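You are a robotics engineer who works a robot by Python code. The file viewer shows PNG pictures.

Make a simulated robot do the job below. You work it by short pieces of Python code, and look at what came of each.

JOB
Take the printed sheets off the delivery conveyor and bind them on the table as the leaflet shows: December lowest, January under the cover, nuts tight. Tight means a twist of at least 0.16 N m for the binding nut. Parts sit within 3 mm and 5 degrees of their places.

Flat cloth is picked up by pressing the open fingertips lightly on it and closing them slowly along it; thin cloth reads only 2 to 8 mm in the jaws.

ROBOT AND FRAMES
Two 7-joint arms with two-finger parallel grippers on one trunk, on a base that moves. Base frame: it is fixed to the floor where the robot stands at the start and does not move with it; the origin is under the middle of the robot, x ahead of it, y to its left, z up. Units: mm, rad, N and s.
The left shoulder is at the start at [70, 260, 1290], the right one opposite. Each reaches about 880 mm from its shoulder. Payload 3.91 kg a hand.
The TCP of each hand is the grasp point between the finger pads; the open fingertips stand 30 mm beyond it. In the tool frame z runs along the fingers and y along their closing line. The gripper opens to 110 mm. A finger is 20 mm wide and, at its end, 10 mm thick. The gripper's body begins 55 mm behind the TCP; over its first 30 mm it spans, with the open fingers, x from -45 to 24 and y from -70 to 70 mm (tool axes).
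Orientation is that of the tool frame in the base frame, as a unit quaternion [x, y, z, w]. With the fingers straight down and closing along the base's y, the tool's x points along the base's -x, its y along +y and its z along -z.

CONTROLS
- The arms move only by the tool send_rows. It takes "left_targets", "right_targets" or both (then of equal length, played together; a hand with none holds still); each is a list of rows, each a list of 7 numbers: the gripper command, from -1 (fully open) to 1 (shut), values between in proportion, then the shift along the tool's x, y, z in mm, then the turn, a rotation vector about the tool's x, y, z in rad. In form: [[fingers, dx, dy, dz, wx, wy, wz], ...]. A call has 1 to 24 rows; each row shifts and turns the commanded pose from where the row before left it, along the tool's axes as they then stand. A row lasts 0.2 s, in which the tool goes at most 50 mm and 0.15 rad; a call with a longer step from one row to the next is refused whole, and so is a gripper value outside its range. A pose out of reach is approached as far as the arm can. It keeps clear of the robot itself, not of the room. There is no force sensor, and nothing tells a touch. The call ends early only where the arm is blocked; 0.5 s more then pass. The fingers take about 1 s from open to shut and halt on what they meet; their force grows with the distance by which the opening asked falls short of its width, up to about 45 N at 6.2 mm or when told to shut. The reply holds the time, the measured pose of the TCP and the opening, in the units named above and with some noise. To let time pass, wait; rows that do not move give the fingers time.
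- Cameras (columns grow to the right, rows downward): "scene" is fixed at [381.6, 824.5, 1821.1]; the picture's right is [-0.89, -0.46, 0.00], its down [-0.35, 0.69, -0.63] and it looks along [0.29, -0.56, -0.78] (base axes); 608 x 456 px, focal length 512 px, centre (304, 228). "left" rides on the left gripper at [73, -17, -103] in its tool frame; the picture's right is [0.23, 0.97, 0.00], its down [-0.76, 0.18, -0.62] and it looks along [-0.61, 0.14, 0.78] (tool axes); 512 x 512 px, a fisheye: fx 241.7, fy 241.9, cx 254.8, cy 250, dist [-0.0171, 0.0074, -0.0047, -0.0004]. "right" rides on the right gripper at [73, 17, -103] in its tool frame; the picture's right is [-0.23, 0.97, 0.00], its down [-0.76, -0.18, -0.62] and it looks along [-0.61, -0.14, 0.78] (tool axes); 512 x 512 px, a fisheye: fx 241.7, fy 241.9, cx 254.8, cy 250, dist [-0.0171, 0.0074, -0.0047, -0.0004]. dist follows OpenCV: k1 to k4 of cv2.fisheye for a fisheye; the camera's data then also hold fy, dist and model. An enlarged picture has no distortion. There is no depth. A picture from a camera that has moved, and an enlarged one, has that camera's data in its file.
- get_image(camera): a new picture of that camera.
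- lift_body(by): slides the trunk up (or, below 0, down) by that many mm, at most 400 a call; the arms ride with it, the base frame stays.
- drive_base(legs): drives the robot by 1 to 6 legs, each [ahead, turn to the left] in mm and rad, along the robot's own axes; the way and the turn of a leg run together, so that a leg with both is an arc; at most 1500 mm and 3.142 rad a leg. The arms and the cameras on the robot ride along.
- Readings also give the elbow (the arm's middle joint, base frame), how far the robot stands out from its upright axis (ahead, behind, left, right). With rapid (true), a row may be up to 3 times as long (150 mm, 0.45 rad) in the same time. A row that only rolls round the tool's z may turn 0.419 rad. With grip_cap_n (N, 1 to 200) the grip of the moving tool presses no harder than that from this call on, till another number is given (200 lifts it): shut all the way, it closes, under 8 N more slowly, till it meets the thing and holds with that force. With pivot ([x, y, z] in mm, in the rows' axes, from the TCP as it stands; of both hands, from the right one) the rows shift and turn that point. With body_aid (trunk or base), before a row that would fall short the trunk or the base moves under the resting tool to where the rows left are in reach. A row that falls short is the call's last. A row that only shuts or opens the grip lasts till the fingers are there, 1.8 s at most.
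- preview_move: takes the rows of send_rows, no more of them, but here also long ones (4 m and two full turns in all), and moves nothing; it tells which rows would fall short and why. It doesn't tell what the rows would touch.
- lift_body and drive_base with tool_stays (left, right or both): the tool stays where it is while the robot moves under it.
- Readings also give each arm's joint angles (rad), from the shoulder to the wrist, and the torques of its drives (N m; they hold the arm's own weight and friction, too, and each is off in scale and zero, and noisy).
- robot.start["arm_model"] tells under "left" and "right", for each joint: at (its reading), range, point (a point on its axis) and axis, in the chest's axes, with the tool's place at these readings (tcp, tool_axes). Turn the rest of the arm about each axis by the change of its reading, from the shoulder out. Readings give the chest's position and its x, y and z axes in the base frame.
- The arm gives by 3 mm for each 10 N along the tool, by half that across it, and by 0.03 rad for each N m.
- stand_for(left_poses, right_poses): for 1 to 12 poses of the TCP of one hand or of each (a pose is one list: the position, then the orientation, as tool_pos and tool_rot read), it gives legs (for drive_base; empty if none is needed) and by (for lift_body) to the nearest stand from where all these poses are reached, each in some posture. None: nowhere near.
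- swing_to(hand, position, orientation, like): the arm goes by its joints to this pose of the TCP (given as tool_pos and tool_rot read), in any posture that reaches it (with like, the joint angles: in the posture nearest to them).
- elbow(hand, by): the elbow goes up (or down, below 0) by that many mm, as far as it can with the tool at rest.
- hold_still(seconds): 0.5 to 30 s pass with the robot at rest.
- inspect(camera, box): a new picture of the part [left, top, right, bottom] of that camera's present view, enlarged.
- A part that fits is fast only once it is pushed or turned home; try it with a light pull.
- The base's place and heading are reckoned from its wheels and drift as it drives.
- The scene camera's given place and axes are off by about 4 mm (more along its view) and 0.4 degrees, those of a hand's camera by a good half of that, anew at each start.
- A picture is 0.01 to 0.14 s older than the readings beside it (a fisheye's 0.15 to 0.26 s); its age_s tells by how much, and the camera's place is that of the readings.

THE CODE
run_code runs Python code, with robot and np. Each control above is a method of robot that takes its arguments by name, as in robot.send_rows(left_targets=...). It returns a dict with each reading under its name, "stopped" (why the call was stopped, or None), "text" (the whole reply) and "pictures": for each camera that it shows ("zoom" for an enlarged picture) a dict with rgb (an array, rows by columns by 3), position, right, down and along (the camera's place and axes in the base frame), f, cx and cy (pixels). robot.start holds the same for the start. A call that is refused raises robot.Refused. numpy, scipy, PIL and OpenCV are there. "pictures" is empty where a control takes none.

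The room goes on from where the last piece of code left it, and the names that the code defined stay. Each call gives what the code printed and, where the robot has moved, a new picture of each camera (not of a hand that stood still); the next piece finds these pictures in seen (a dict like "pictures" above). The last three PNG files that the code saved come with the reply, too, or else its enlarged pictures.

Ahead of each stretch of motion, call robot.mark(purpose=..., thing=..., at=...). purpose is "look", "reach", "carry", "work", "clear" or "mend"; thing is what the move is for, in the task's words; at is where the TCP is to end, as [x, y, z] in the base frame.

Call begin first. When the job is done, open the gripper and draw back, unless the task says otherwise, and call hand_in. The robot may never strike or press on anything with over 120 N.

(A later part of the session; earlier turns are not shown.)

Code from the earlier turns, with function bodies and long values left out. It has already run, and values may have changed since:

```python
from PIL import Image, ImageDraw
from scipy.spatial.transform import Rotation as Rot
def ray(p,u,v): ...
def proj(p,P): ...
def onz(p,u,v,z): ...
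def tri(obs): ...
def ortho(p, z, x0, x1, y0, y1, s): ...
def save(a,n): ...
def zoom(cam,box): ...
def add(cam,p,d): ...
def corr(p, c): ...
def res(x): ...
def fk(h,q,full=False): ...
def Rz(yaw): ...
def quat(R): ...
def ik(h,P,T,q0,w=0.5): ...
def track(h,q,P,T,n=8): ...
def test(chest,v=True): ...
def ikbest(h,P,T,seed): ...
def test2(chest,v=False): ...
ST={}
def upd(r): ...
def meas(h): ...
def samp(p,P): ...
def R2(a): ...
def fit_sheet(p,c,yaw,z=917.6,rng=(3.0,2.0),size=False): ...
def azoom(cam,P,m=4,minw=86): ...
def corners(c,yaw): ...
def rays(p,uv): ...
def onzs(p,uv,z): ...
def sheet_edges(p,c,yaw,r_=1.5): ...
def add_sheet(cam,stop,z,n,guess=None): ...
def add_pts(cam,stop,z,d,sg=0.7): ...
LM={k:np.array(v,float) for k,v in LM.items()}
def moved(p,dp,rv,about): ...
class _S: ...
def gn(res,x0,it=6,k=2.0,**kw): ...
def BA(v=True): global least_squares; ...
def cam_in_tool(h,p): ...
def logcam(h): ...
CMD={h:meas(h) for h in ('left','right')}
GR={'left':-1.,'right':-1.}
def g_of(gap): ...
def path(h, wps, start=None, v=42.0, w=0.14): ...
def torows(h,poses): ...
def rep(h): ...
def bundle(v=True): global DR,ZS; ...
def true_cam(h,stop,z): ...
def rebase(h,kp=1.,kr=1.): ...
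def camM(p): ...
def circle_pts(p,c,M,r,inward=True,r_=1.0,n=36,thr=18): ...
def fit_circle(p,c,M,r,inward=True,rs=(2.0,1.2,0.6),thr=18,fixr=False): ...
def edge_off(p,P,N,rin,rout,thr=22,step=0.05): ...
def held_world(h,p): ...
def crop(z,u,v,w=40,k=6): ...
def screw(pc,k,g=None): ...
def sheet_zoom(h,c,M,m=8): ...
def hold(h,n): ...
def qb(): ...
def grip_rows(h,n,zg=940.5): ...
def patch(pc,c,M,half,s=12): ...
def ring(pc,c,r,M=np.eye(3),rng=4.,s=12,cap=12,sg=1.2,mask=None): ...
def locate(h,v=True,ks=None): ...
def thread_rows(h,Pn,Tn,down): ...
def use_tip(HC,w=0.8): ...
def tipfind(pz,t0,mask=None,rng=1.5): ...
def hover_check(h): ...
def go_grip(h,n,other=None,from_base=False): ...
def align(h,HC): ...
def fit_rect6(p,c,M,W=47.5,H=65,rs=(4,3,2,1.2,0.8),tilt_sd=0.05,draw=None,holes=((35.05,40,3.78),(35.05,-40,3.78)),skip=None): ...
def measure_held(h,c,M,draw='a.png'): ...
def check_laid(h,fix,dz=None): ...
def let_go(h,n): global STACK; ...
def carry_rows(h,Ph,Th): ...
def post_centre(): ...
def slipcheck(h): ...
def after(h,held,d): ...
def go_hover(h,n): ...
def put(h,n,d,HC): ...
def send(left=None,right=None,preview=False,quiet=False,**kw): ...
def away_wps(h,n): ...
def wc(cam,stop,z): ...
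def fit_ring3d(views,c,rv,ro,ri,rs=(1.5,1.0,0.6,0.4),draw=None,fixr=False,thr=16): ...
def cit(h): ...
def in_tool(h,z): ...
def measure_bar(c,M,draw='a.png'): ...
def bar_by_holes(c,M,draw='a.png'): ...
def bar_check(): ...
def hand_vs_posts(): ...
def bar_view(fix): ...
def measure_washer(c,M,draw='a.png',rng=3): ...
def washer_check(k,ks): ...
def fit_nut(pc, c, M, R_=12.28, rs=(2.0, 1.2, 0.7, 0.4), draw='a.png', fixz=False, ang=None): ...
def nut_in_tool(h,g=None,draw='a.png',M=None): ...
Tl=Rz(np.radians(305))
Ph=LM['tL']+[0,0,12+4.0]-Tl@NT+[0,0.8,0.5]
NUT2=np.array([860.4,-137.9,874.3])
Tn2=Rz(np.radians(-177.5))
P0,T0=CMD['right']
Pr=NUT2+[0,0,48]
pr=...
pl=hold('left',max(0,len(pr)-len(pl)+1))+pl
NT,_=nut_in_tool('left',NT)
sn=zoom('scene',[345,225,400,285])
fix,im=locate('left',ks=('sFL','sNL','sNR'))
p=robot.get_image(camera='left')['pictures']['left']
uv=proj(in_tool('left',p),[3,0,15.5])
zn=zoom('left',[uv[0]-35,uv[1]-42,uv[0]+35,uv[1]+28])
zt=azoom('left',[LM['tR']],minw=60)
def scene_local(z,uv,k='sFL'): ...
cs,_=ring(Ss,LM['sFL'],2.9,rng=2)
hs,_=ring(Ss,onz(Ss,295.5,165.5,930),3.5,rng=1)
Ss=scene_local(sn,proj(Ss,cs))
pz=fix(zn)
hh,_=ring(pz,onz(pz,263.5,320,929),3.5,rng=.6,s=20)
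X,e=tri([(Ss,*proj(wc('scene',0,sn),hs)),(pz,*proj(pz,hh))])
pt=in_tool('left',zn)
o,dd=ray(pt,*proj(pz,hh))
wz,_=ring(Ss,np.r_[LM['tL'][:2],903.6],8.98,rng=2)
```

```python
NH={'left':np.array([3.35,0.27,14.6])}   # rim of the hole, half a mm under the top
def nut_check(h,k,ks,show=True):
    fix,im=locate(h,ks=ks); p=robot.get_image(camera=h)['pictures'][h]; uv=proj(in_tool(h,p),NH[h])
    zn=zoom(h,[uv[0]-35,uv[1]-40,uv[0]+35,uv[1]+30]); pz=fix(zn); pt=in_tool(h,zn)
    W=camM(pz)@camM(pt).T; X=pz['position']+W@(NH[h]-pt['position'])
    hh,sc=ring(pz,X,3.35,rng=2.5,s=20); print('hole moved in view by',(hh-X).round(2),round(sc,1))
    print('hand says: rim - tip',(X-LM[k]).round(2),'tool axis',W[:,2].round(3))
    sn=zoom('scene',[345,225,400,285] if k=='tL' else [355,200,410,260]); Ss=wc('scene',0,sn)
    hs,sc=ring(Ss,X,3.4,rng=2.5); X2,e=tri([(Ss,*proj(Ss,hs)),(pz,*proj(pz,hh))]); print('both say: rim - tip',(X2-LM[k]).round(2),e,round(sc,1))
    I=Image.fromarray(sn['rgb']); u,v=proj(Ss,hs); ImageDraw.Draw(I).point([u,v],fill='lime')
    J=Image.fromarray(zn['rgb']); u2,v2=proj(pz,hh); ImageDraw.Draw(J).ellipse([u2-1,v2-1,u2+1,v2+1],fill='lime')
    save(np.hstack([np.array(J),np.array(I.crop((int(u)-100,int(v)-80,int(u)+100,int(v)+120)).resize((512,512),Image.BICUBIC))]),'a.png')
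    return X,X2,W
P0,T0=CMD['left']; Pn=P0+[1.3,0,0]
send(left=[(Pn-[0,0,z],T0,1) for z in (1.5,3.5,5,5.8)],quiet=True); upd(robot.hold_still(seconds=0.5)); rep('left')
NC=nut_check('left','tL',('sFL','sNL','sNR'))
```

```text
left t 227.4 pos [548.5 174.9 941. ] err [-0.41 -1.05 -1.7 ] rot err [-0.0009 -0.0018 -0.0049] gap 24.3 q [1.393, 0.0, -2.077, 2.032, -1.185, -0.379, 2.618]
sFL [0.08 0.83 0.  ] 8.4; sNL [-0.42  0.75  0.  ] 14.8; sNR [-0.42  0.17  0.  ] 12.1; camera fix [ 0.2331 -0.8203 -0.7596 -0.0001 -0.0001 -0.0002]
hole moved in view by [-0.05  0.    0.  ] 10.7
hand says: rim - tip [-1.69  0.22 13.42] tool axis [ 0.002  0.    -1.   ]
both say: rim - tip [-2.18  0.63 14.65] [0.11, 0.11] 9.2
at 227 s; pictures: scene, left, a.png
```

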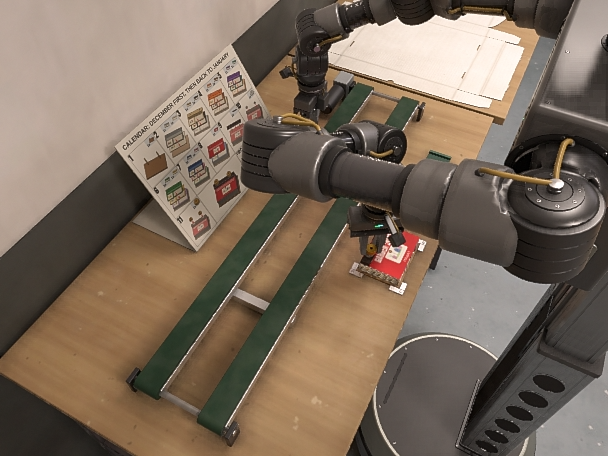

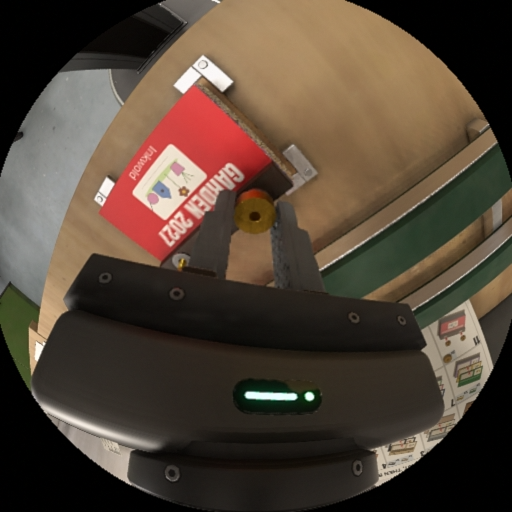

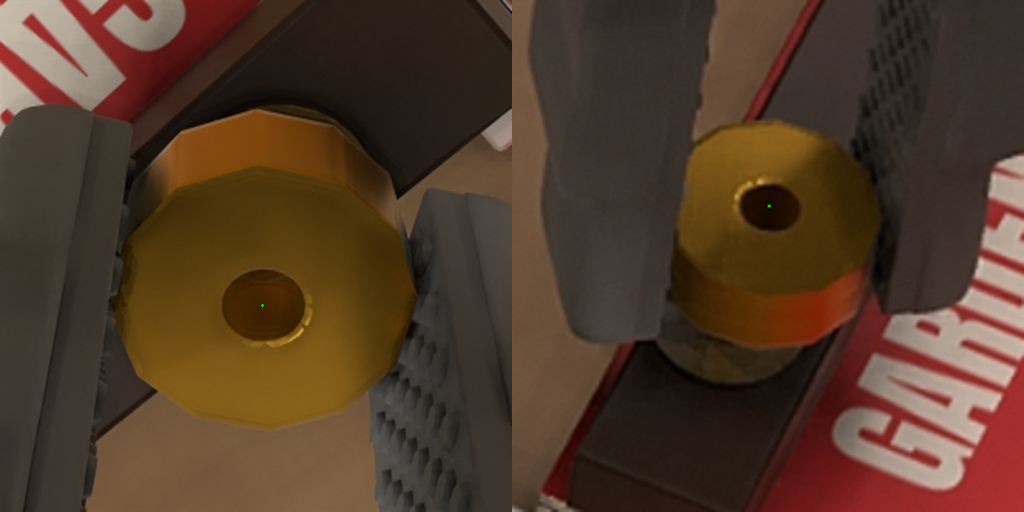

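```python
P0,T0=CMD['left']; Pn=P0+[1.6,-0.3,-1.0]
send(left=[(Pn,T0,1)],quiet=True); upd(robot.hold_still(seconds=0.5)); rep('left')
NC=nut_check('left','tL',('sFL','sNL','sNR'))
```

```text
left t 228.3 pos [549.1 175.  941. ] err [-1.41 -0.65 -0.7 ] rot err [-0.0009 -0.0018 -0.0049] gap 24.3 q [1.393, 0.002, -2.077, 2.028, -1.183, -0.379, 2.611]
sFL [1.08 0.   0.  ] 9.0; sNL [ 0.75 -0.17  0.  ] 14.7; sNR [ 0.83 -0.5   0.  ] 11.9; camera fix [-0.7662  0.0333 -0.4774  0.0001  0.0004 -0.0008]
hole moved in view by [-0.05  0.    0.  ] 10.6
hand says: rim - tip [-1.14  0.24 13.2 ] tool axis [-0.  0. -1.]
both say: rim - tip [-1.68  0.69 14.59] [0.13, 0.13] 9.7
at 228 s; pictures: scene, a.png
```

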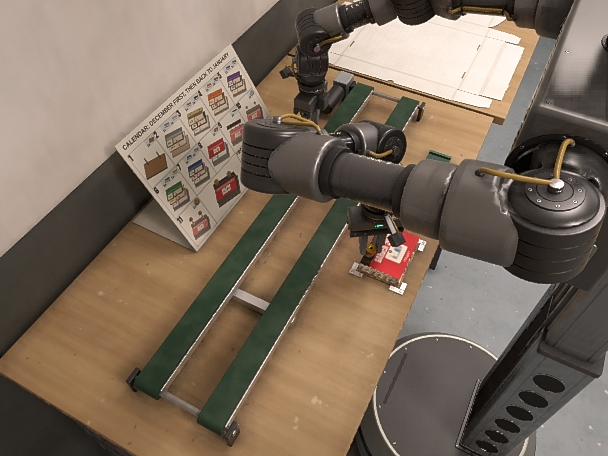

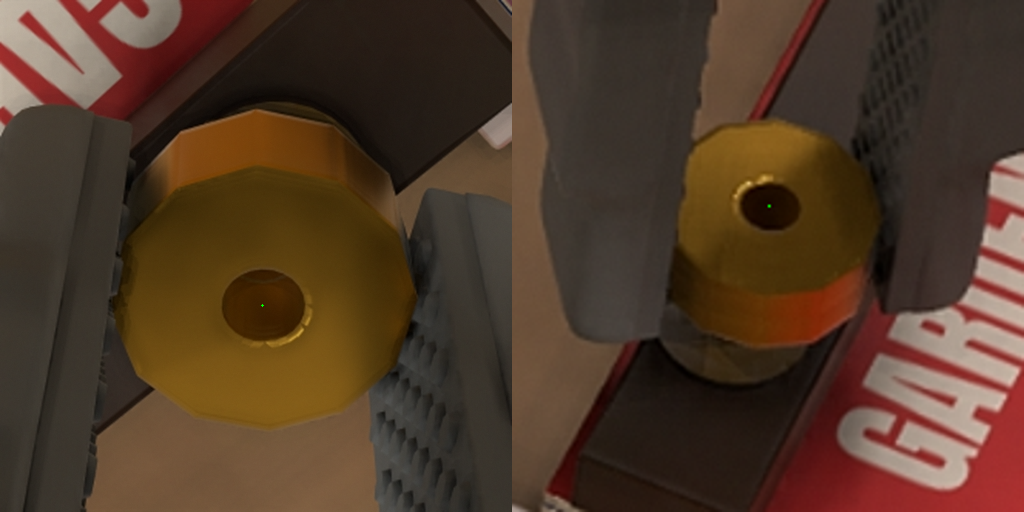

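```python
h='left'; p=robot.get_image(camera=h)['pictures'][h]; uv=proj(in_tool(h,p),NH[h])
zn=zoom(h,[uv[0]-35,uv[1]-40,uv[0]+35,uv[1]+30]); pt=in_tool(h,zn)
for (ut,vt),(ub,vb) in (((259,166),(256,110)),((178,190),(180,131)),((333,182),(332,124))):
    o,d1=ray(pt,ut,vt); o,d2=ray(pt,ub,vb); T_=o+d1*(14.6-o[2])/d1[2]; s_=((T_-o)[:2]@d2[:2])/(d2[:2]@d2[:2]); B_=o+d2*s_
    print('top',T_.round(2),'radius',np.linalg.norm((T_-NH[h])[:2]).round(2),'bottom',B_.round(2))
for uv_ in ((131,123),(429,189)):
    o,d1=ray(pt,*uv_); y=-13.0 if uv_[0]<250 else 13.0; print('pad corner',(o+d1*(y-o[1])/d1[1]).round(1),(o+d1*(11.4-o[0])/d1[0]).round(1))
print(ST['left_joint torques'])
sn=zoom('scene',[358,240,388,268]); save(sn['rgb'],'a.png')
```

```text
top [15.37 -2.84 14.6 ] radius 12.42 bottom [15.31 -3.08 24.72]
top [11.97 -8.52 14.6 ] radius 12.31 bottom [11.94 -8.74 25.08]
top [15.35  3.04 14.6 ] radius 12.32 bottom [15.44  3.3  24.94]
pad corner [ 15.2 -13.   17.6] [ 11.4 -12.8  25.8]
pad corner [11.1 13.  26. ] [11.4 12.9 25.4]
[25.04, -0.19, 7.05, 1.01, -0.15, -0.14, -0.04]
at 228 s; pictures: a.png
```

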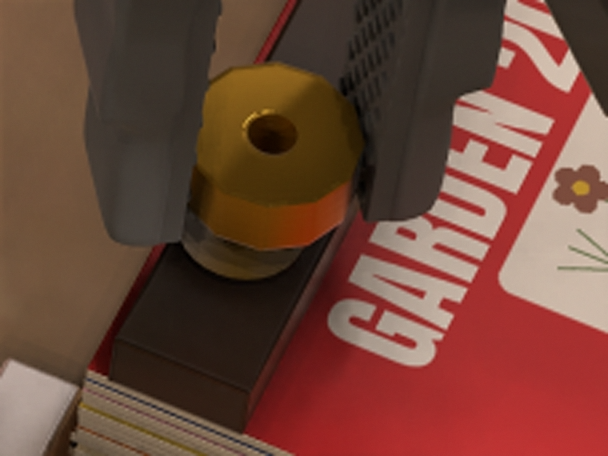

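```python
NH['left']=np.array([3.1,0.33,15.0])
P0,T0=CMD['left']; Pn=P0+[0.6,0,0]
robot.mark(purpose='work',thing='binding nut',at=list(Pn-[0,0,4]))
send(left=[(Pn-[0,0,z],T0,1) for z in (0.5,2,3.2,4)],quiet=True); upd(robot.hold_still(seconds=0.5)); rep('left')
NC=nut_check('left','tL',('sFL','sNL','sNR')); print(ST['left_joint torques'])
```

```text
left t 229.7 pos [550.9 173.1 938. ] err [-0.21 -2.55  0.3 ] rot err [ 0.0018 -0.0009 -0.0049] gap 24.3 q [1.386, 0.002, -2.08, 2.012, -1.18, -0.38, 2.599]
sFL [-0.5   0.08  0.  ] 8.3; sNL [-1.17  0.    0.  ] 14.6; sNR [-1.25 -1.17  0.  ] 11.9; camera fix [ 0.803  -0.2816 -1.0854  0.001  -0.0007 -0.0002]
hole moved in view by [-0.1   0.05  0.  ] 10.4
hand says: rim - tip [ 0.76 -0.36  8.93] tool axis [-0.001  0.001 -1.   ]
both say: rim - tip [-0.13  0.41 10.9 ] [0.1, 0.1] 9.4
[25.54, -0.88, 8.01, 0.89, 0.02, -0.27, -0.01]
at 230 s; pictures: scene, left, a.png
```

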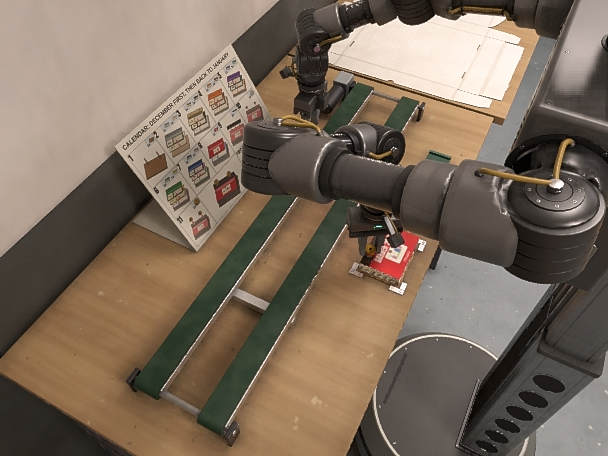

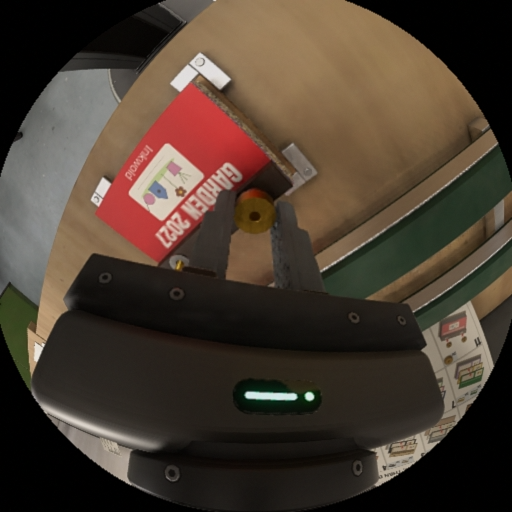

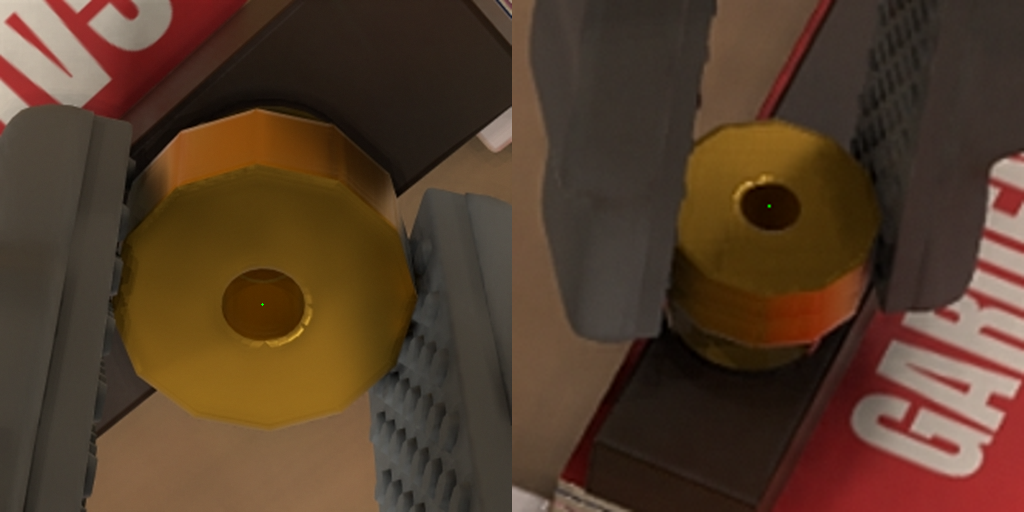

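```python
NH['left']=np.array([3.45,0.25,14.4])
P0,T0=CMD['left']
send(left=[(P0-[0,0,z],T0,1) for z in (1.2,2.2,3)],quiet=True); upd(robot.hold_still(seconds=0.5)); rep('left')
NC=nut_check('left','tL',('sFL','sNL','sNR')); print(ST['left_joint torques'])
```

```text
left t 231.1 pos [550.8 173.5 936.7] err [-0.31 -2.15  2.  ] rot err [ 0.      0.     -0.0049] gap 24.3 q [1.384, 0.002, -2.08, 2.005, -1.178, -0.377, 2.59]
sFL [1.67 1.08 0.  ] 8.3; sNL [0.33 0.83 0.  ] 14.6; sNR [ 0.42 -0.67  0.  ] 12.4; camera fix [-0.7057 -1.0553 -1.9392 -0.0002  0.0005 -0.0008]
hole moved in view by [ 0.1  -0.05  0.  ] 9.9
hand says: rim - tip [ 0.65 -0.51  8.5 ] tool axis [-0.002  0.003 -1.   ]
both say: rim - tip [ 0.03  0.09 10.36] [0.11, 0.11] 9.3
[23.49, -0.59, 6.62, -0.21, 0.25, -0.56, 0.04]
at 231 s; pictures: scene, a.png
```

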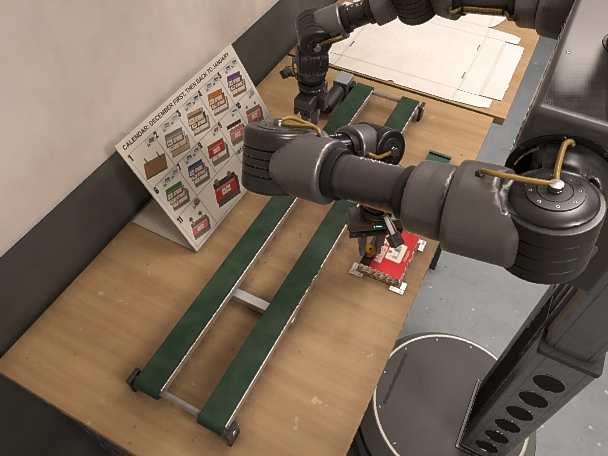

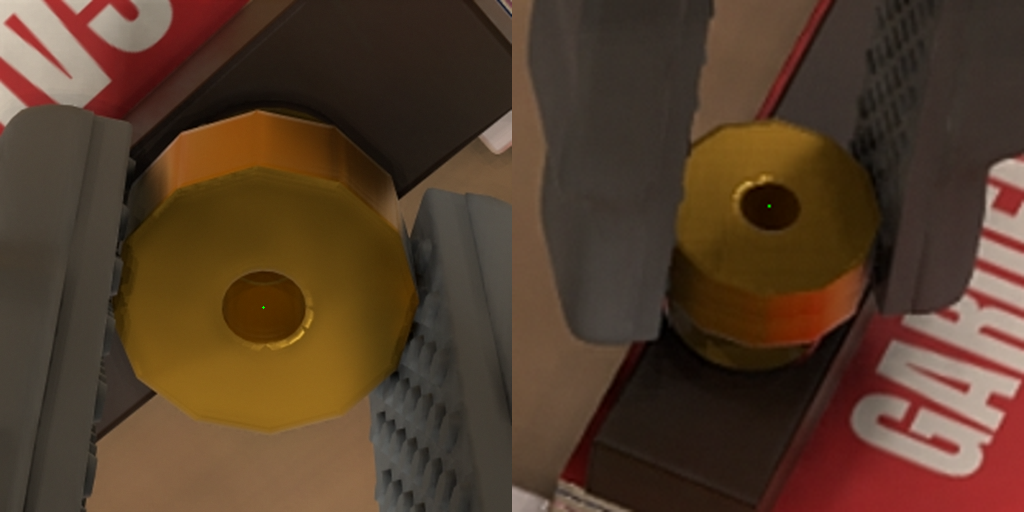

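```python
PIV={'left':np.array([2.0,0,0])}
def turn(h,ang,dz=0,step=0.3,grip=1,**kw):
    # positive = clockwise from above (about the tool's z)
    n=int(np.ceil(abs(ang)/step-1e-9)); out=[]
    while n>0:
        k=min(n,24); a=ang/n; z=dz/n
        r=upd(robot.send_rows(**{h+'_targets':[[grip,0,0,z,0,0,a]]*k},pivot=list(PIV[h]),**kw))
        P,T=CMD[h]; Tn=T@R2(a*k); CMD[h]=(P+T@PIV[h]-Tn@PIV[h]+T@[0,0,z*k],Tn); GR[h]=grip
        ang-=a*k; dz-=z*k; n-=k
        er=Rot.from_matrix(meas(h)[1]@CMD[h][1].T).magnitude()
        if r['stopped'] or er>0.06: print(r['text']); raise RuntimeError('stopped')
    return r
def yaw_of(h): x=CMD[h][1][:,0]; return np.degrees(np.arctan2(-x[1],-x[0]))%360
try: turn('left',np.pi)
except robot.Refused as ex: print(ex); turn('left',np.pi,step=0.15)
upd(robot.hold_still(seconds=0.5)); rep('left'); print(yaw_of('left'),ST['left_joint torques'])
sn=zoom('scene',[345,225,400,285]); save(sn['rgb'],'b.png')
p=robot.get_image(camera='left')['pictures']['left']; uv=proj(in_tool('left',p),NH['left']); zn=zoom('left',[uv[0]-35,uv[1]-40,uv[0]+35,uv[1]+30]); save(zn['rgb'],'a.png')
```

```text
left t 234.4 pos [548.2 177.5 934.2] err [-0.62 -1.43 -0.5 ] rot err [ 0.0028  0.0053 -0.0032] gap 23.9 q [1.471, -0.058, -2.231, 2.023, -1.007, -0.356, -0.52]
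125.00000000000001 [24.77, -0.3, 6.98, -0.09, 0.13, -0.61, 0.03]
at 234 s; pictures: scene, left, b.png, a.png
```

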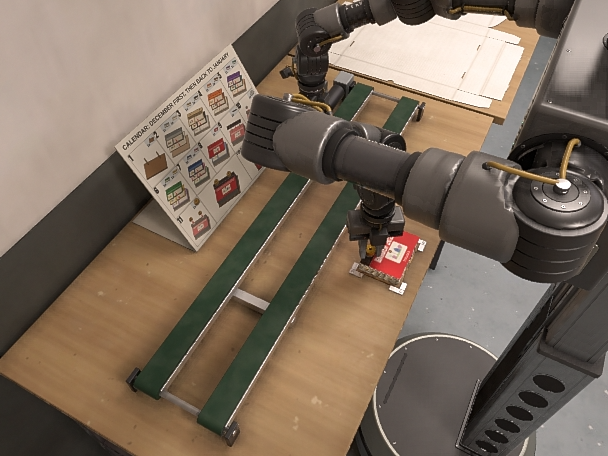

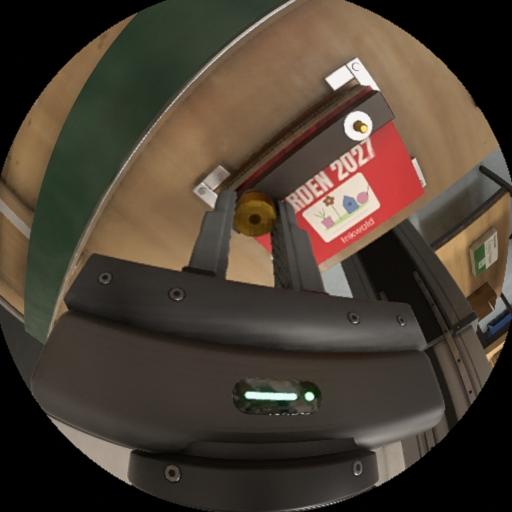

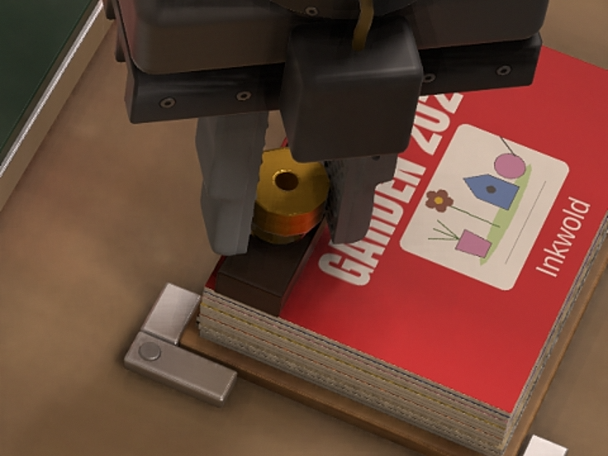

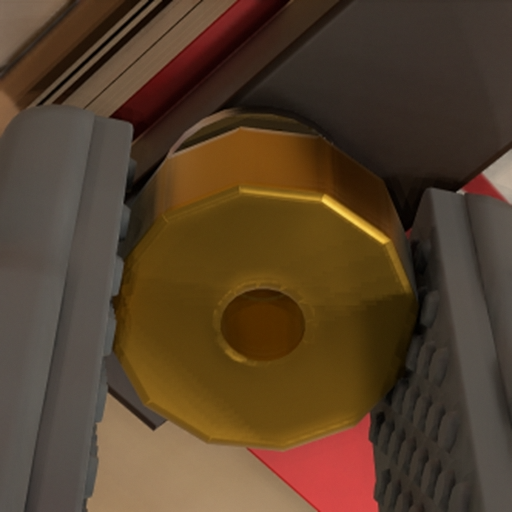

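```python
def on_axis(p,uv,k):
    o,dd=ray(p,*uv); s=((LM[k]-o)[:2]@dd[:2])/(dd[:2]@dd[:2]); X=o+dd*s; return X[2]-LM[k][2],float(np.linalg.norm((X-LM[k])[:2]))
def nut_z_scene(k,guess,box=None,name='b.png'):
    sn=zoom('scene',box or ([345,225,400,285] if k=='tL' else [355,200,410,260])); Ss=wc('scene',0,sn)
    hs,sc=ring(Ss,LM[k]+[0,0,guess],3.4,rng=2.5); uv=proj(Ss,hs); z,e=on_axis(Ss,uv,k)
    I=Image.fromarray(sn['rgb']); ImageDraw.Draw(I).point(list(uv),fill='lime'); I.crop((int(uv[0])-100,int(uv[1])-80,int(uv[0])+100,int(uv[1])+120)).resize((512,512),Image.BICUBIC).save(name)
    print('scene: rim above tip',round(z,2),'off axis',round(e,2),'score',round(sc,1)); return z
def nut_z_hand(h,k,ks,guess,name='a.png'):
    fix,im=locate(h,ks=ks); zn=azoom(h,[LM[k]+[0,0,guess-2]],minw=70); pz=fix(zn)
    hh,sc=ring(pz,LM[k]+[0,0,guess],3.35,rng=2.5,s=16); uv=proj(pz,hh); z,e=on_axis(pz,uv,k)
    J=Image.fromarray(zn['rgb']); ImageDraw.Draw(J).ellipse([uv[0]-1,uv[1]-1,uv[0]+1,uv[1]+1],fill='lime'); J.save(name)
    pt=in_tool(h,zn); o,dd=ray(pt,*uv); X=o+dd*np.linalg.norm(LM[k]+[0,0,z]-pz['position'])
    print('hand: rim above tip',round(z,2),'off axis',round(e,2),'score',round(sc,1),'in tool',X.round(2)); return z,X
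nut_z_scene('tL',9); nut_z_hand('left','tL',('sFR','sFL'),9)
```

```text
scene: rim above tip 10.19 off axis 0.1 score 10.5
sFR [ 1.   -2.83  0.  ] 11.9; sFL [ 1.42 -1.    0.  ] 9.8; camera fix [-1.5074  1.8757 -1.9676  0.0007  0.0004  0.002 ]
hand: rim above tip 8.75 off axis 0.36 score 9.1 in tool [ 3.08  0.29 12.15]
at 234 s; pictures: b.png, a.png
```

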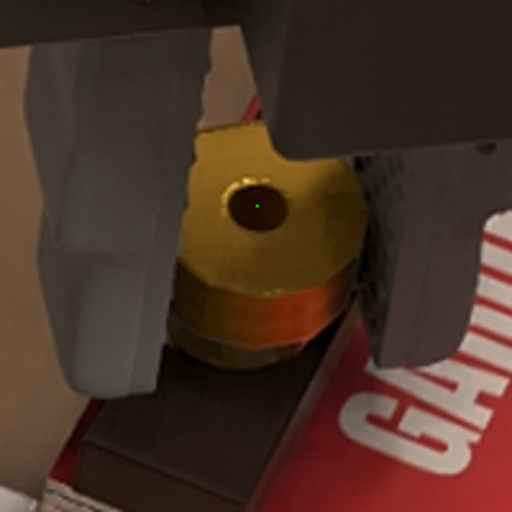

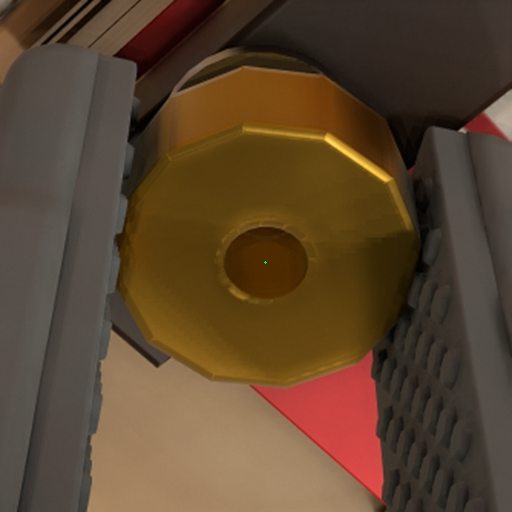

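```python
PIV['left']=np.array([1.5,0,0])
turn('left',np.radians(135),step=0.34)
upd(robot.hold_still(seconds=0.5)); rep('left'); print(yaw_of('left'),ST['left_joint torques'])
nut_z_scene('tL',9.5); nut_z_hand('left','tL',('sNL','sFL'),9)
```

```text
left t 236.6 pos [551.1 175.5 933.3] err [-0.06 -1.94 -1.4 ] rot err [ 0.0018 -0.0022  0.0023] gap 23.8 q [1.52, -0.099, -2.293, 2.021, -0.925, -0.339, -2.854]
350.0 [23.07, -0.46, 7.12, 1.24, 0.38, 0.14, -0.1]
scene: rim above tip 13.44 off axis 1.35 score 1.3
sNL [-0.17  0.25  0.  ] 12.1; sFL [0.67 0.33 0.  ] 5.6; camera fix [ 0.0184  0.0138 -1.1734 -0.0001  0.0002 -0.0005]
hand: rim above tip 9.28 off axis 0.32 score 10.9 in tool [ 3.2   0.19 11.09]
at 237 s; pictures: scene, left, b.png, a.png
```

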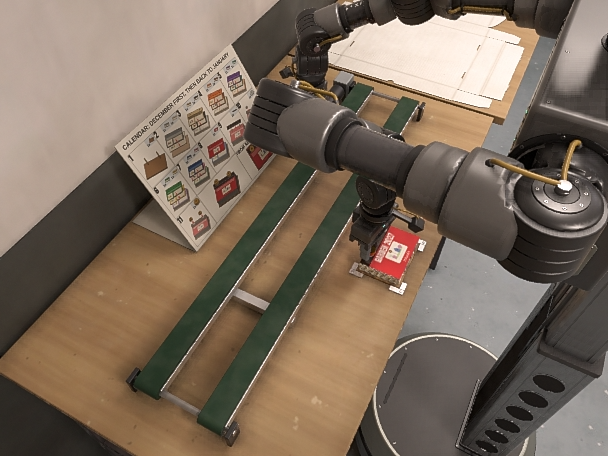

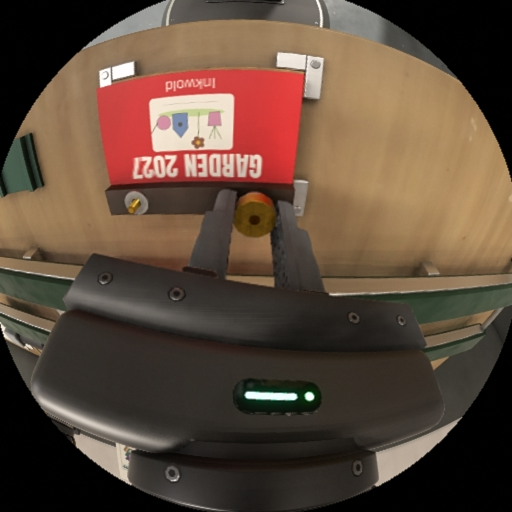

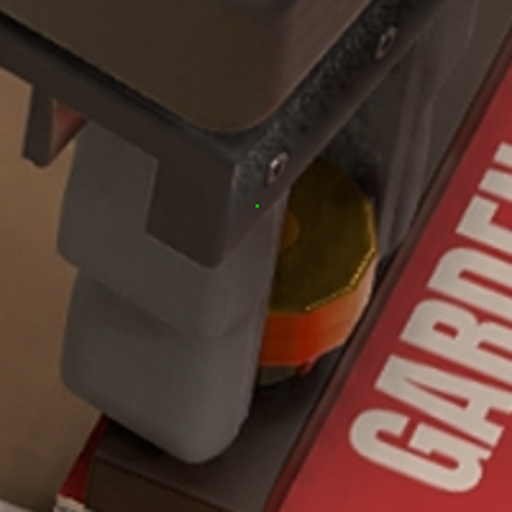

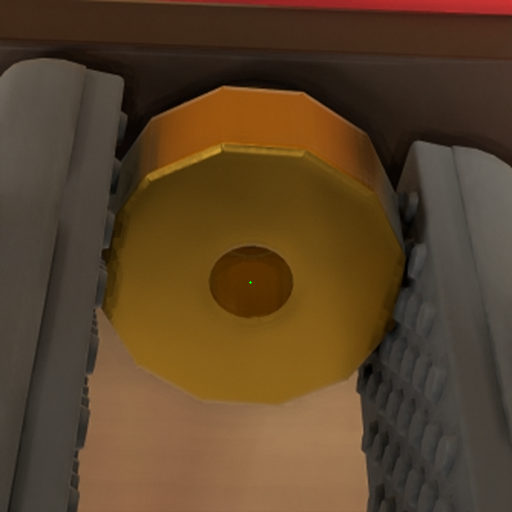

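```python
gO=g_of(36); P0,T0=CMD['left']
send(left=[(P0,T0,gO)],quiet=True)
send(left=[(P0+T0@[1.5,0,-5.0],T0,gO)],quiet=True); PIV['left']=np.zeros(3)
turn('left',-np.radians(325),step=0.41,grip=gO)
upd(robot.hold_still(seconds=0.5)); rep('left'); print(yaw_of('left'),ST['left_joint torques'])
nut_z_scene('tL',9.5); nut_z_hand('left','tL',('sFL','sNL','sNR'),9)
```

```text
left t 241.8 pos [549.1 176.8 939. ] err [-0.58 -0.9  -0.7 ] rot err [ 0.0018 -0.0008 -0.0005] gap 35.9 q [1.347, 0.028, -2.028, 2.018, -1.243, -0.4, 2.768]
315.0 [25.76, -0.7, 8.17, 1.29, 0.01, 0.09, -0.09]
scene: rim above tip 10.12 off axis 0.21 score 9.9
sFL [-0.08  1.5   0.  ] 8.6; sNL [-0.75  1.42  0.  ] 14.4; sNR [-0.83  0.75  0.  ] 12.8; camera fix [ 0.554  -1.4232 -0.972  -0.0005 -0.0001  0.0003]
hand: rim above tip 9.33 off axis 0.31 score 11.7 in tool [ 1.71 -1.02 14.61]
at 242 s; pictures: scene, left, b.png, a.png
```

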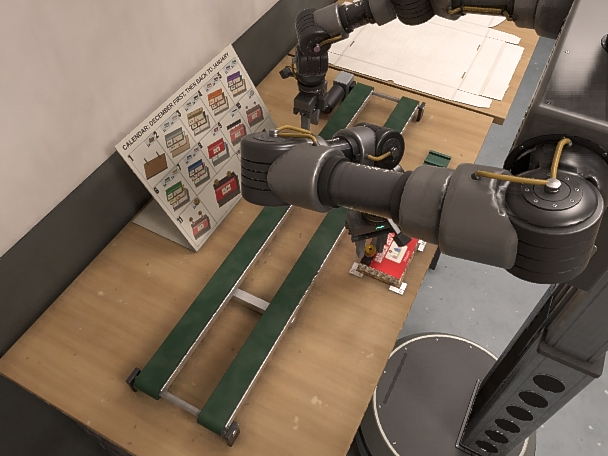

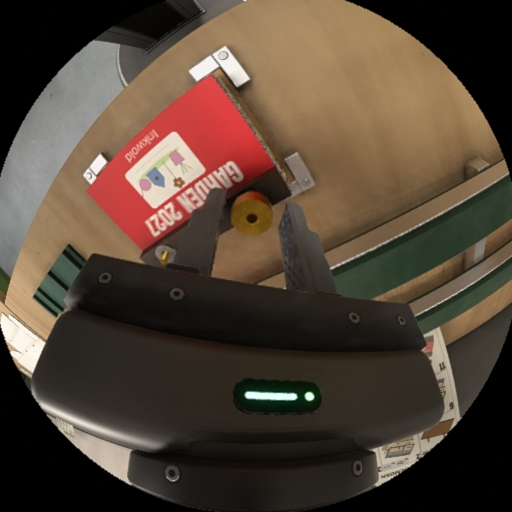

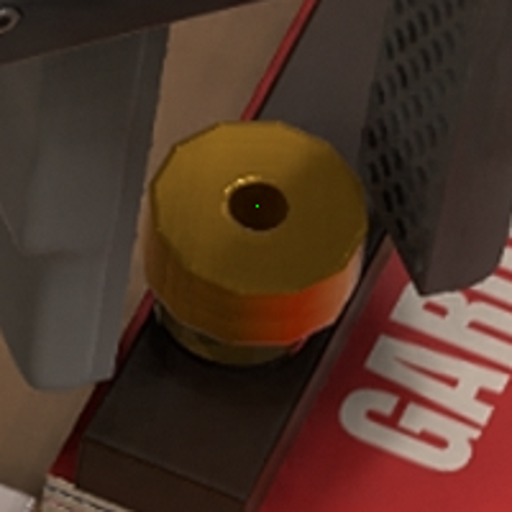

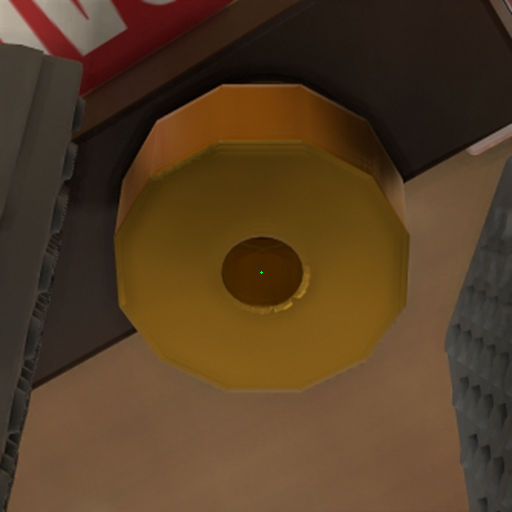

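```python
def stroke(h,ang=325,shift=(0,0,0),cap=20,back=True):
    P0,T0=CMD[h]; Pn=P0+T0@np.array(shift,float)
    if np.abs(shift).max()>0: send(**{h:[(Pn,T0,gO)]},quiet=True)
    send(**{h:[(Pn,T0,1)]},quiet=True,grip_cap_n=cap); g0=ST[h+'_finger_gap']
    turn(h,np.radians(ang),step=0.41); print('gap',g0,ST[h+'_finger_gap'],'torque',ST[h+'_joint torques'][6],'j7',ST[h+'_joint angles'][6],'err',(meas(h)[0]-CMD[h][0]).round(1))
    if back:
        send(**{h:[(*CMD[h],gO)]},quiet=True); turn(h,-np.radians(ang),step=0.41,grip=gO)
robot.mark(purpose='work',thing='binding nut',at=list(CMD['left'][0]-[0,0,5]))
stroke('left',shift=(0,-0.7,0)); nut_z_scene('tL',9.2)
stroke('left'); upd(robot.hold_still(seconds=0.5))
nut_z_scene('tL',8.4); nut_z_hand('left','tL',('sFL','sNL','sNR'),7.5)
```

```text
gap 24.2 24.2 torque 0.0 j7 -2.841 err [ 0.9 -2.6 -0.9]
scene: rim above tip 8.71 off axis 0.07 score 10.0
gap 23.7 23.6 torque 0.09 j7 -2.859 err [-0.6 -3.  -2.7]
scene: rim above tip 8.31 off axis 0.24 score 10.3
sFL [0.58 1.92 0.  ] 8.5; sNL [0.   1.58 0.  ] 14.5; sNR [0.25 1.08 0.  ] 12.7; camera fix [-0.0997 -1.6312 -0.8259 -0.0006  0.0003 -0.0018]
hand: rim above tip 7.83 off axis 0.32 score 12.7 in tool [ 1.28  0.33 16.8 ]
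at 261 s; pictures: scene, b.png, a.png
```

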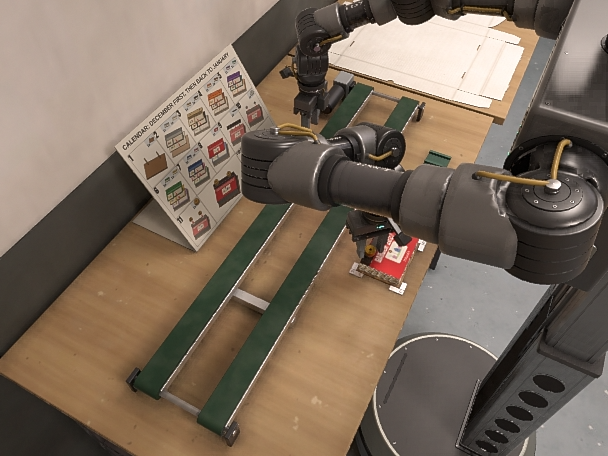

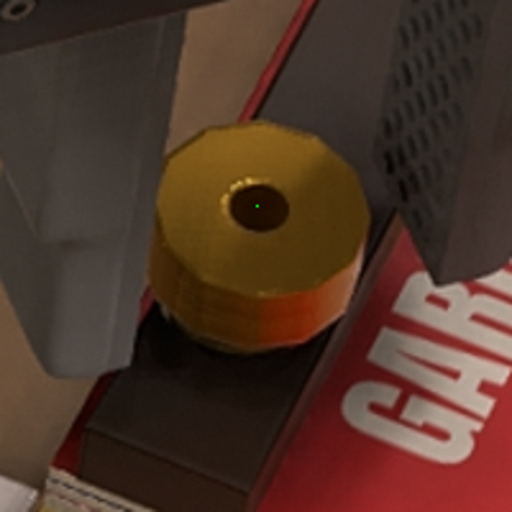

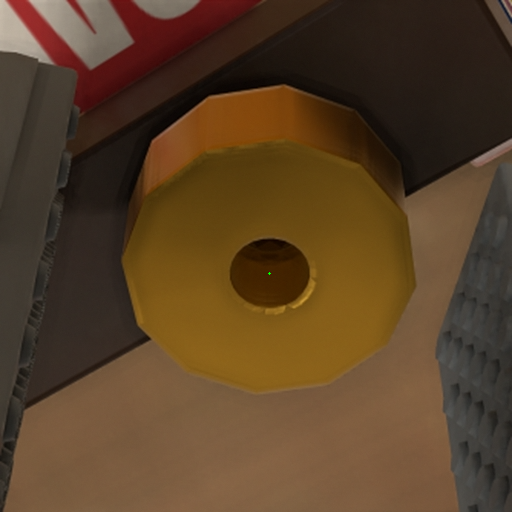

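```python
def stroke(h,ang=325,dz=0.9,cap=20,shift=(0,0)):
    a=np.radians(ang); n=int(np.ceil(a/0.41))
    rows=[[1,0,0,0,0,0,0]]+[[1,0,0,0,0,0,a/n]]*n
    r=upd(robot.send_rows(**{h+'_targets':rows},grip_cap_n=cap)); P,T=CMD[h]; CMD[h]=(P,T@R2(a)); GR[h]=1
    er=Rot.from_matrix(meas(h)[1]@CMD[h][1].T).magnitude(); tq=ST[h+'_joint torques'][6]
    print('gap',ST[h+'_finger_gap'],'torque',tq,'j7',ST[h+'_joint angles'][6],'err',(meas(h)[0]-CMD[h][0]).round(1),round(er,3))
    assert not r['stopped'] and er<0.06,r['text']
    assert abs(tq)<0.28,'torque up'
    back(h,ang,dz,shift)
def back(h,ang,dz=0.,shift=(0,0)):
    a=np.radians(ang); n=int(np.ceil(a/0.41))
    rows=[[gO,0,0,0,0,0,0]]+[[gO,0,0,0,0,0,-a/n]]*n+([[gO,shift[0],shift[1],dz,0,0,0]] if dz or any(shift) else [])
    r=upd(robot.send_rows(**{h+'_targets':rows})); P,T=CMD[h]; Tn=T@R2(-a); CMD[h]=(P+Tn@[shift[0],shift[1],dz],Tn); GR[h]=gO
    er=Rot.from_matrix(meas(h)[1]@CMD[h][1].T).magnitude(); assert not r['stopped'] and er<0.06,r['text']
zs=8.2
for i in range(5):
    stroke('left'); zs-=0.9; nut_z_scene('tL',zs)
upd(robot.hold_still(seconds=0.5)); nut_z_scene('tL',zs); nut_z_hand('left','tL',('sFL','sNL','sNR'),zs)
```

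```text
gap 22.3 torque 0.09 j7 -2.847 err [-0.2 -2.9 -2.5] 0.003
scene: rim above tip 7.29 off axis 0.34 score 10.5
gap 22.6 torque 0.05 j7 -2.854 err [-0.3 -1.6 -1.2] 0.003
scene: rim above tip 5.32 off axis 0.73 score 10.1
gap 22.8 torque -0.08 j7 -2.847 err [-1.1 -1.7  0.5] 0.003
scene: rim above tip 6.41 off axis 0.36 score 10.4
gap 22.9 torque -0.1 j7 -2.857 err [-1.4 -1.  -0.2] 0.004
scene: rim above tip 6.28 off axis 0.17 score 10.4
gap 22.8 torque -0.02 j7 -2.845 err [ 0.3 -1.1 -0.8] 0.003
scene: rim above tip 6.05 off axis 0.22 score 10.3
scene: rim above tip 6.05 off axis 0.22 score 10.4
sFL [0.25 0.33 0.  ] 8.1; sNL [-0.83  0.25  0.  ] 14.3; sNR [-0.75 -0.83  0.  ] 12.7; camera fix [ 0.5657 -0.2225 -1.4805 -0.0007  0.0002 -0.0002]
hand: rim above tip 5.32 off axis 0.18 score 11.3 in tool [ 0.46  0.35 14.79]
at 305 s; pictures: scene, left, b.png, a.png
```

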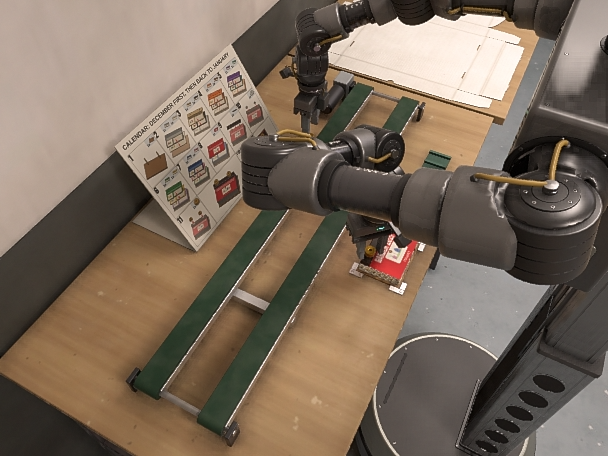

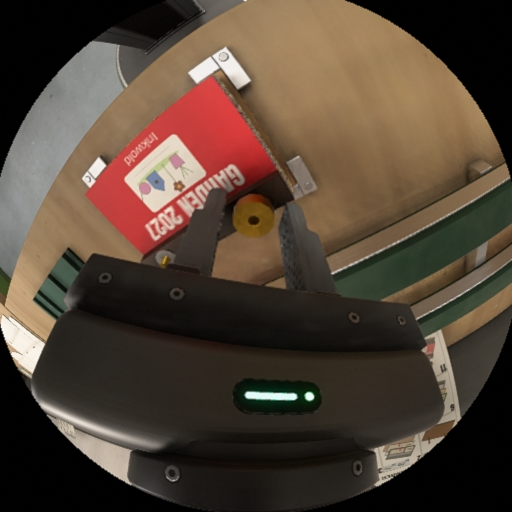

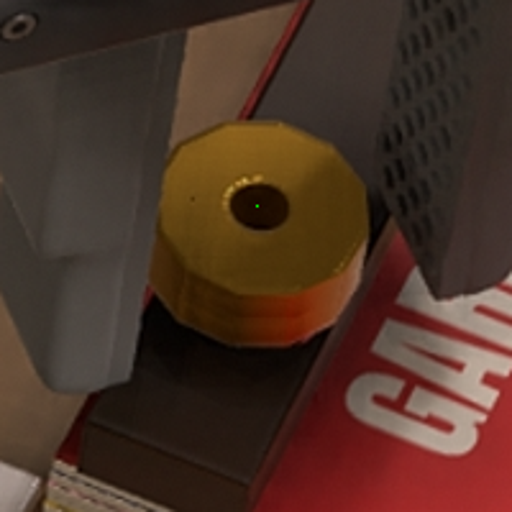

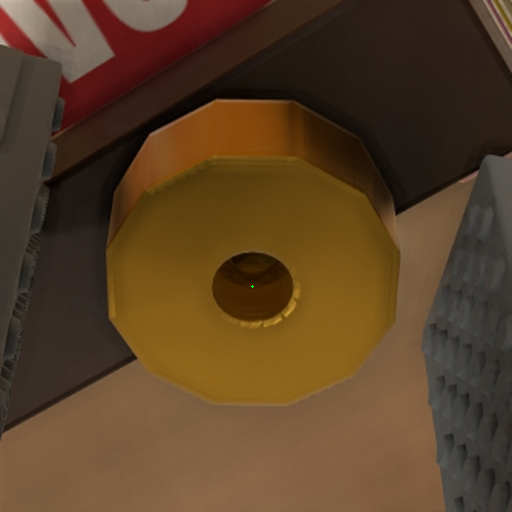

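```python
def nut_pic(h):
    p=robot.get_image(camera=h)['pictures'][h]; uv=proj(in_tool(h,p),[1.5,0,15.5]); return zoom(h,[uv[0]-35,uv[1]-38,uv[0]+35,uv[1]+32])['rgb']
P0,T0=CMD['left']; Pn=P0+T0@[-0.8,0,-1.5]
send(left=[(Pn,T0,gO)],quiet=True); send(left=[(Pn,T0,1)],grip_cap_n=20); print(ST['left_joint torques']); a0=nut_pic('left')
turn('left',np.radians(45),step=0.27); upd(robot.hold_still(seconds=0.5)); rep('left'); print(ST['left_joint torques']); a1=nut_pic('left')
save(np.hstack([a0,a1]),'a.png')
```

```text
left t 306.5 pos [549.5 175.3 935. ] err [-0.25 -1.34 -1.7 ] rot err [ 0.0018 -0.0008 -0.005 ] gap 23.8 q [1.337, 0.03, -2.014, 2.014, -1.258, -0.403, 2.761]
[24.78, -0.62, 8.76, 1.81, 0.22, 0.02, -0.07]
left t 308.5 pos [549.9 174.4 935.7] err [ 0.15 -2.24 -1.  ] rot err [-0.0014  0.0042 -0.0028] gap 23.5 q [1.367, 0.01, -2.07, 2.011, -1.192, -0.389, 1.976]
[25.29, -0.59, 7.98, 1.05, 0.1, -0.08, 0.08]
at 309 s; pictures: scene, left, a.png
```

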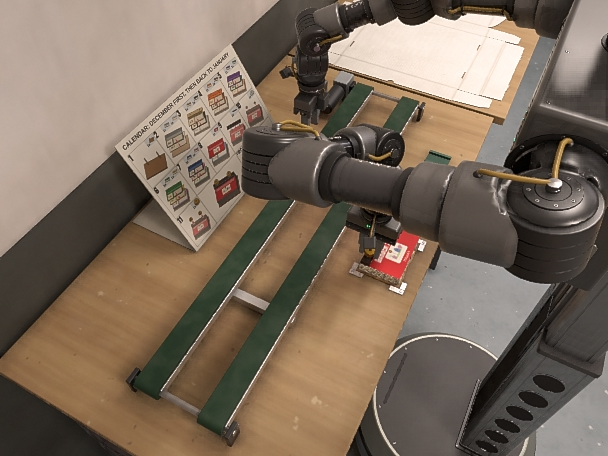

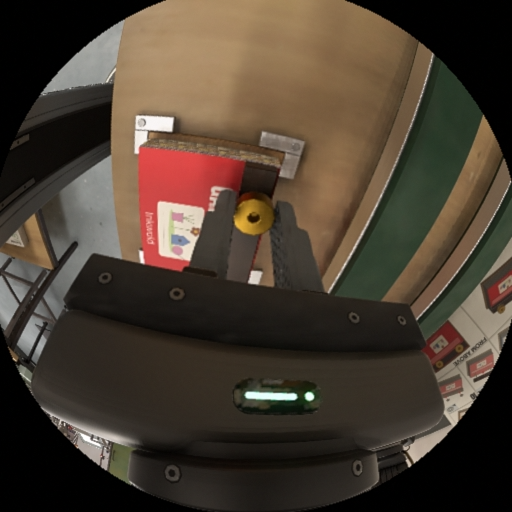

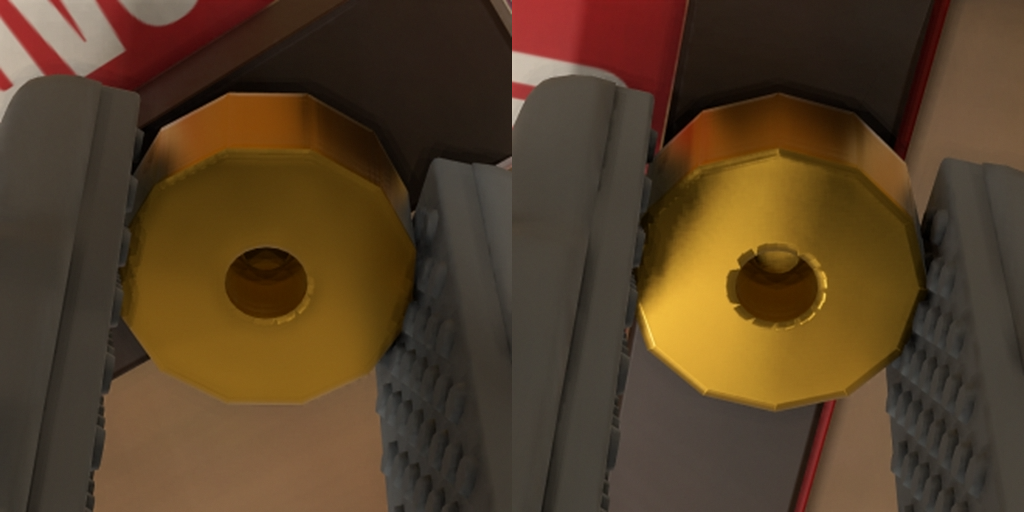

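```python
NT,an0=nut_in_tool('left',np.array([2.5,0,16]),draw='b.png')
turn('left',np.radians(20),step=0.12); print(ST['left_joint torques'],ST['left_finger_gap']); upd(robot.hold_still(seconds=0.5)); print(ST['left_joint torques'])
NT,an1=nut_in_tool('left',np.array([2.5,0,16]),draw='c.png'); a2=nut_pic('left'); save(np.hstack([a1,a2]),'a.png')
```

```text
left nut top in tool [-1.52  0.93 21.01] corner angle 12.8 inliers 64
[28.58, -0.49, 8.63, 0.73, -0.49, -0.43, -0.35] 23.3
[27.43, -0.37, 8.82, 1.18, -0.55, -0.5, -0.31]
left nut top in tool [-1.3   0.85 21.09] corner angle 1.5 inliers 83
at 310 s; pictures: scene, left, b.png, c.png, a.png
```

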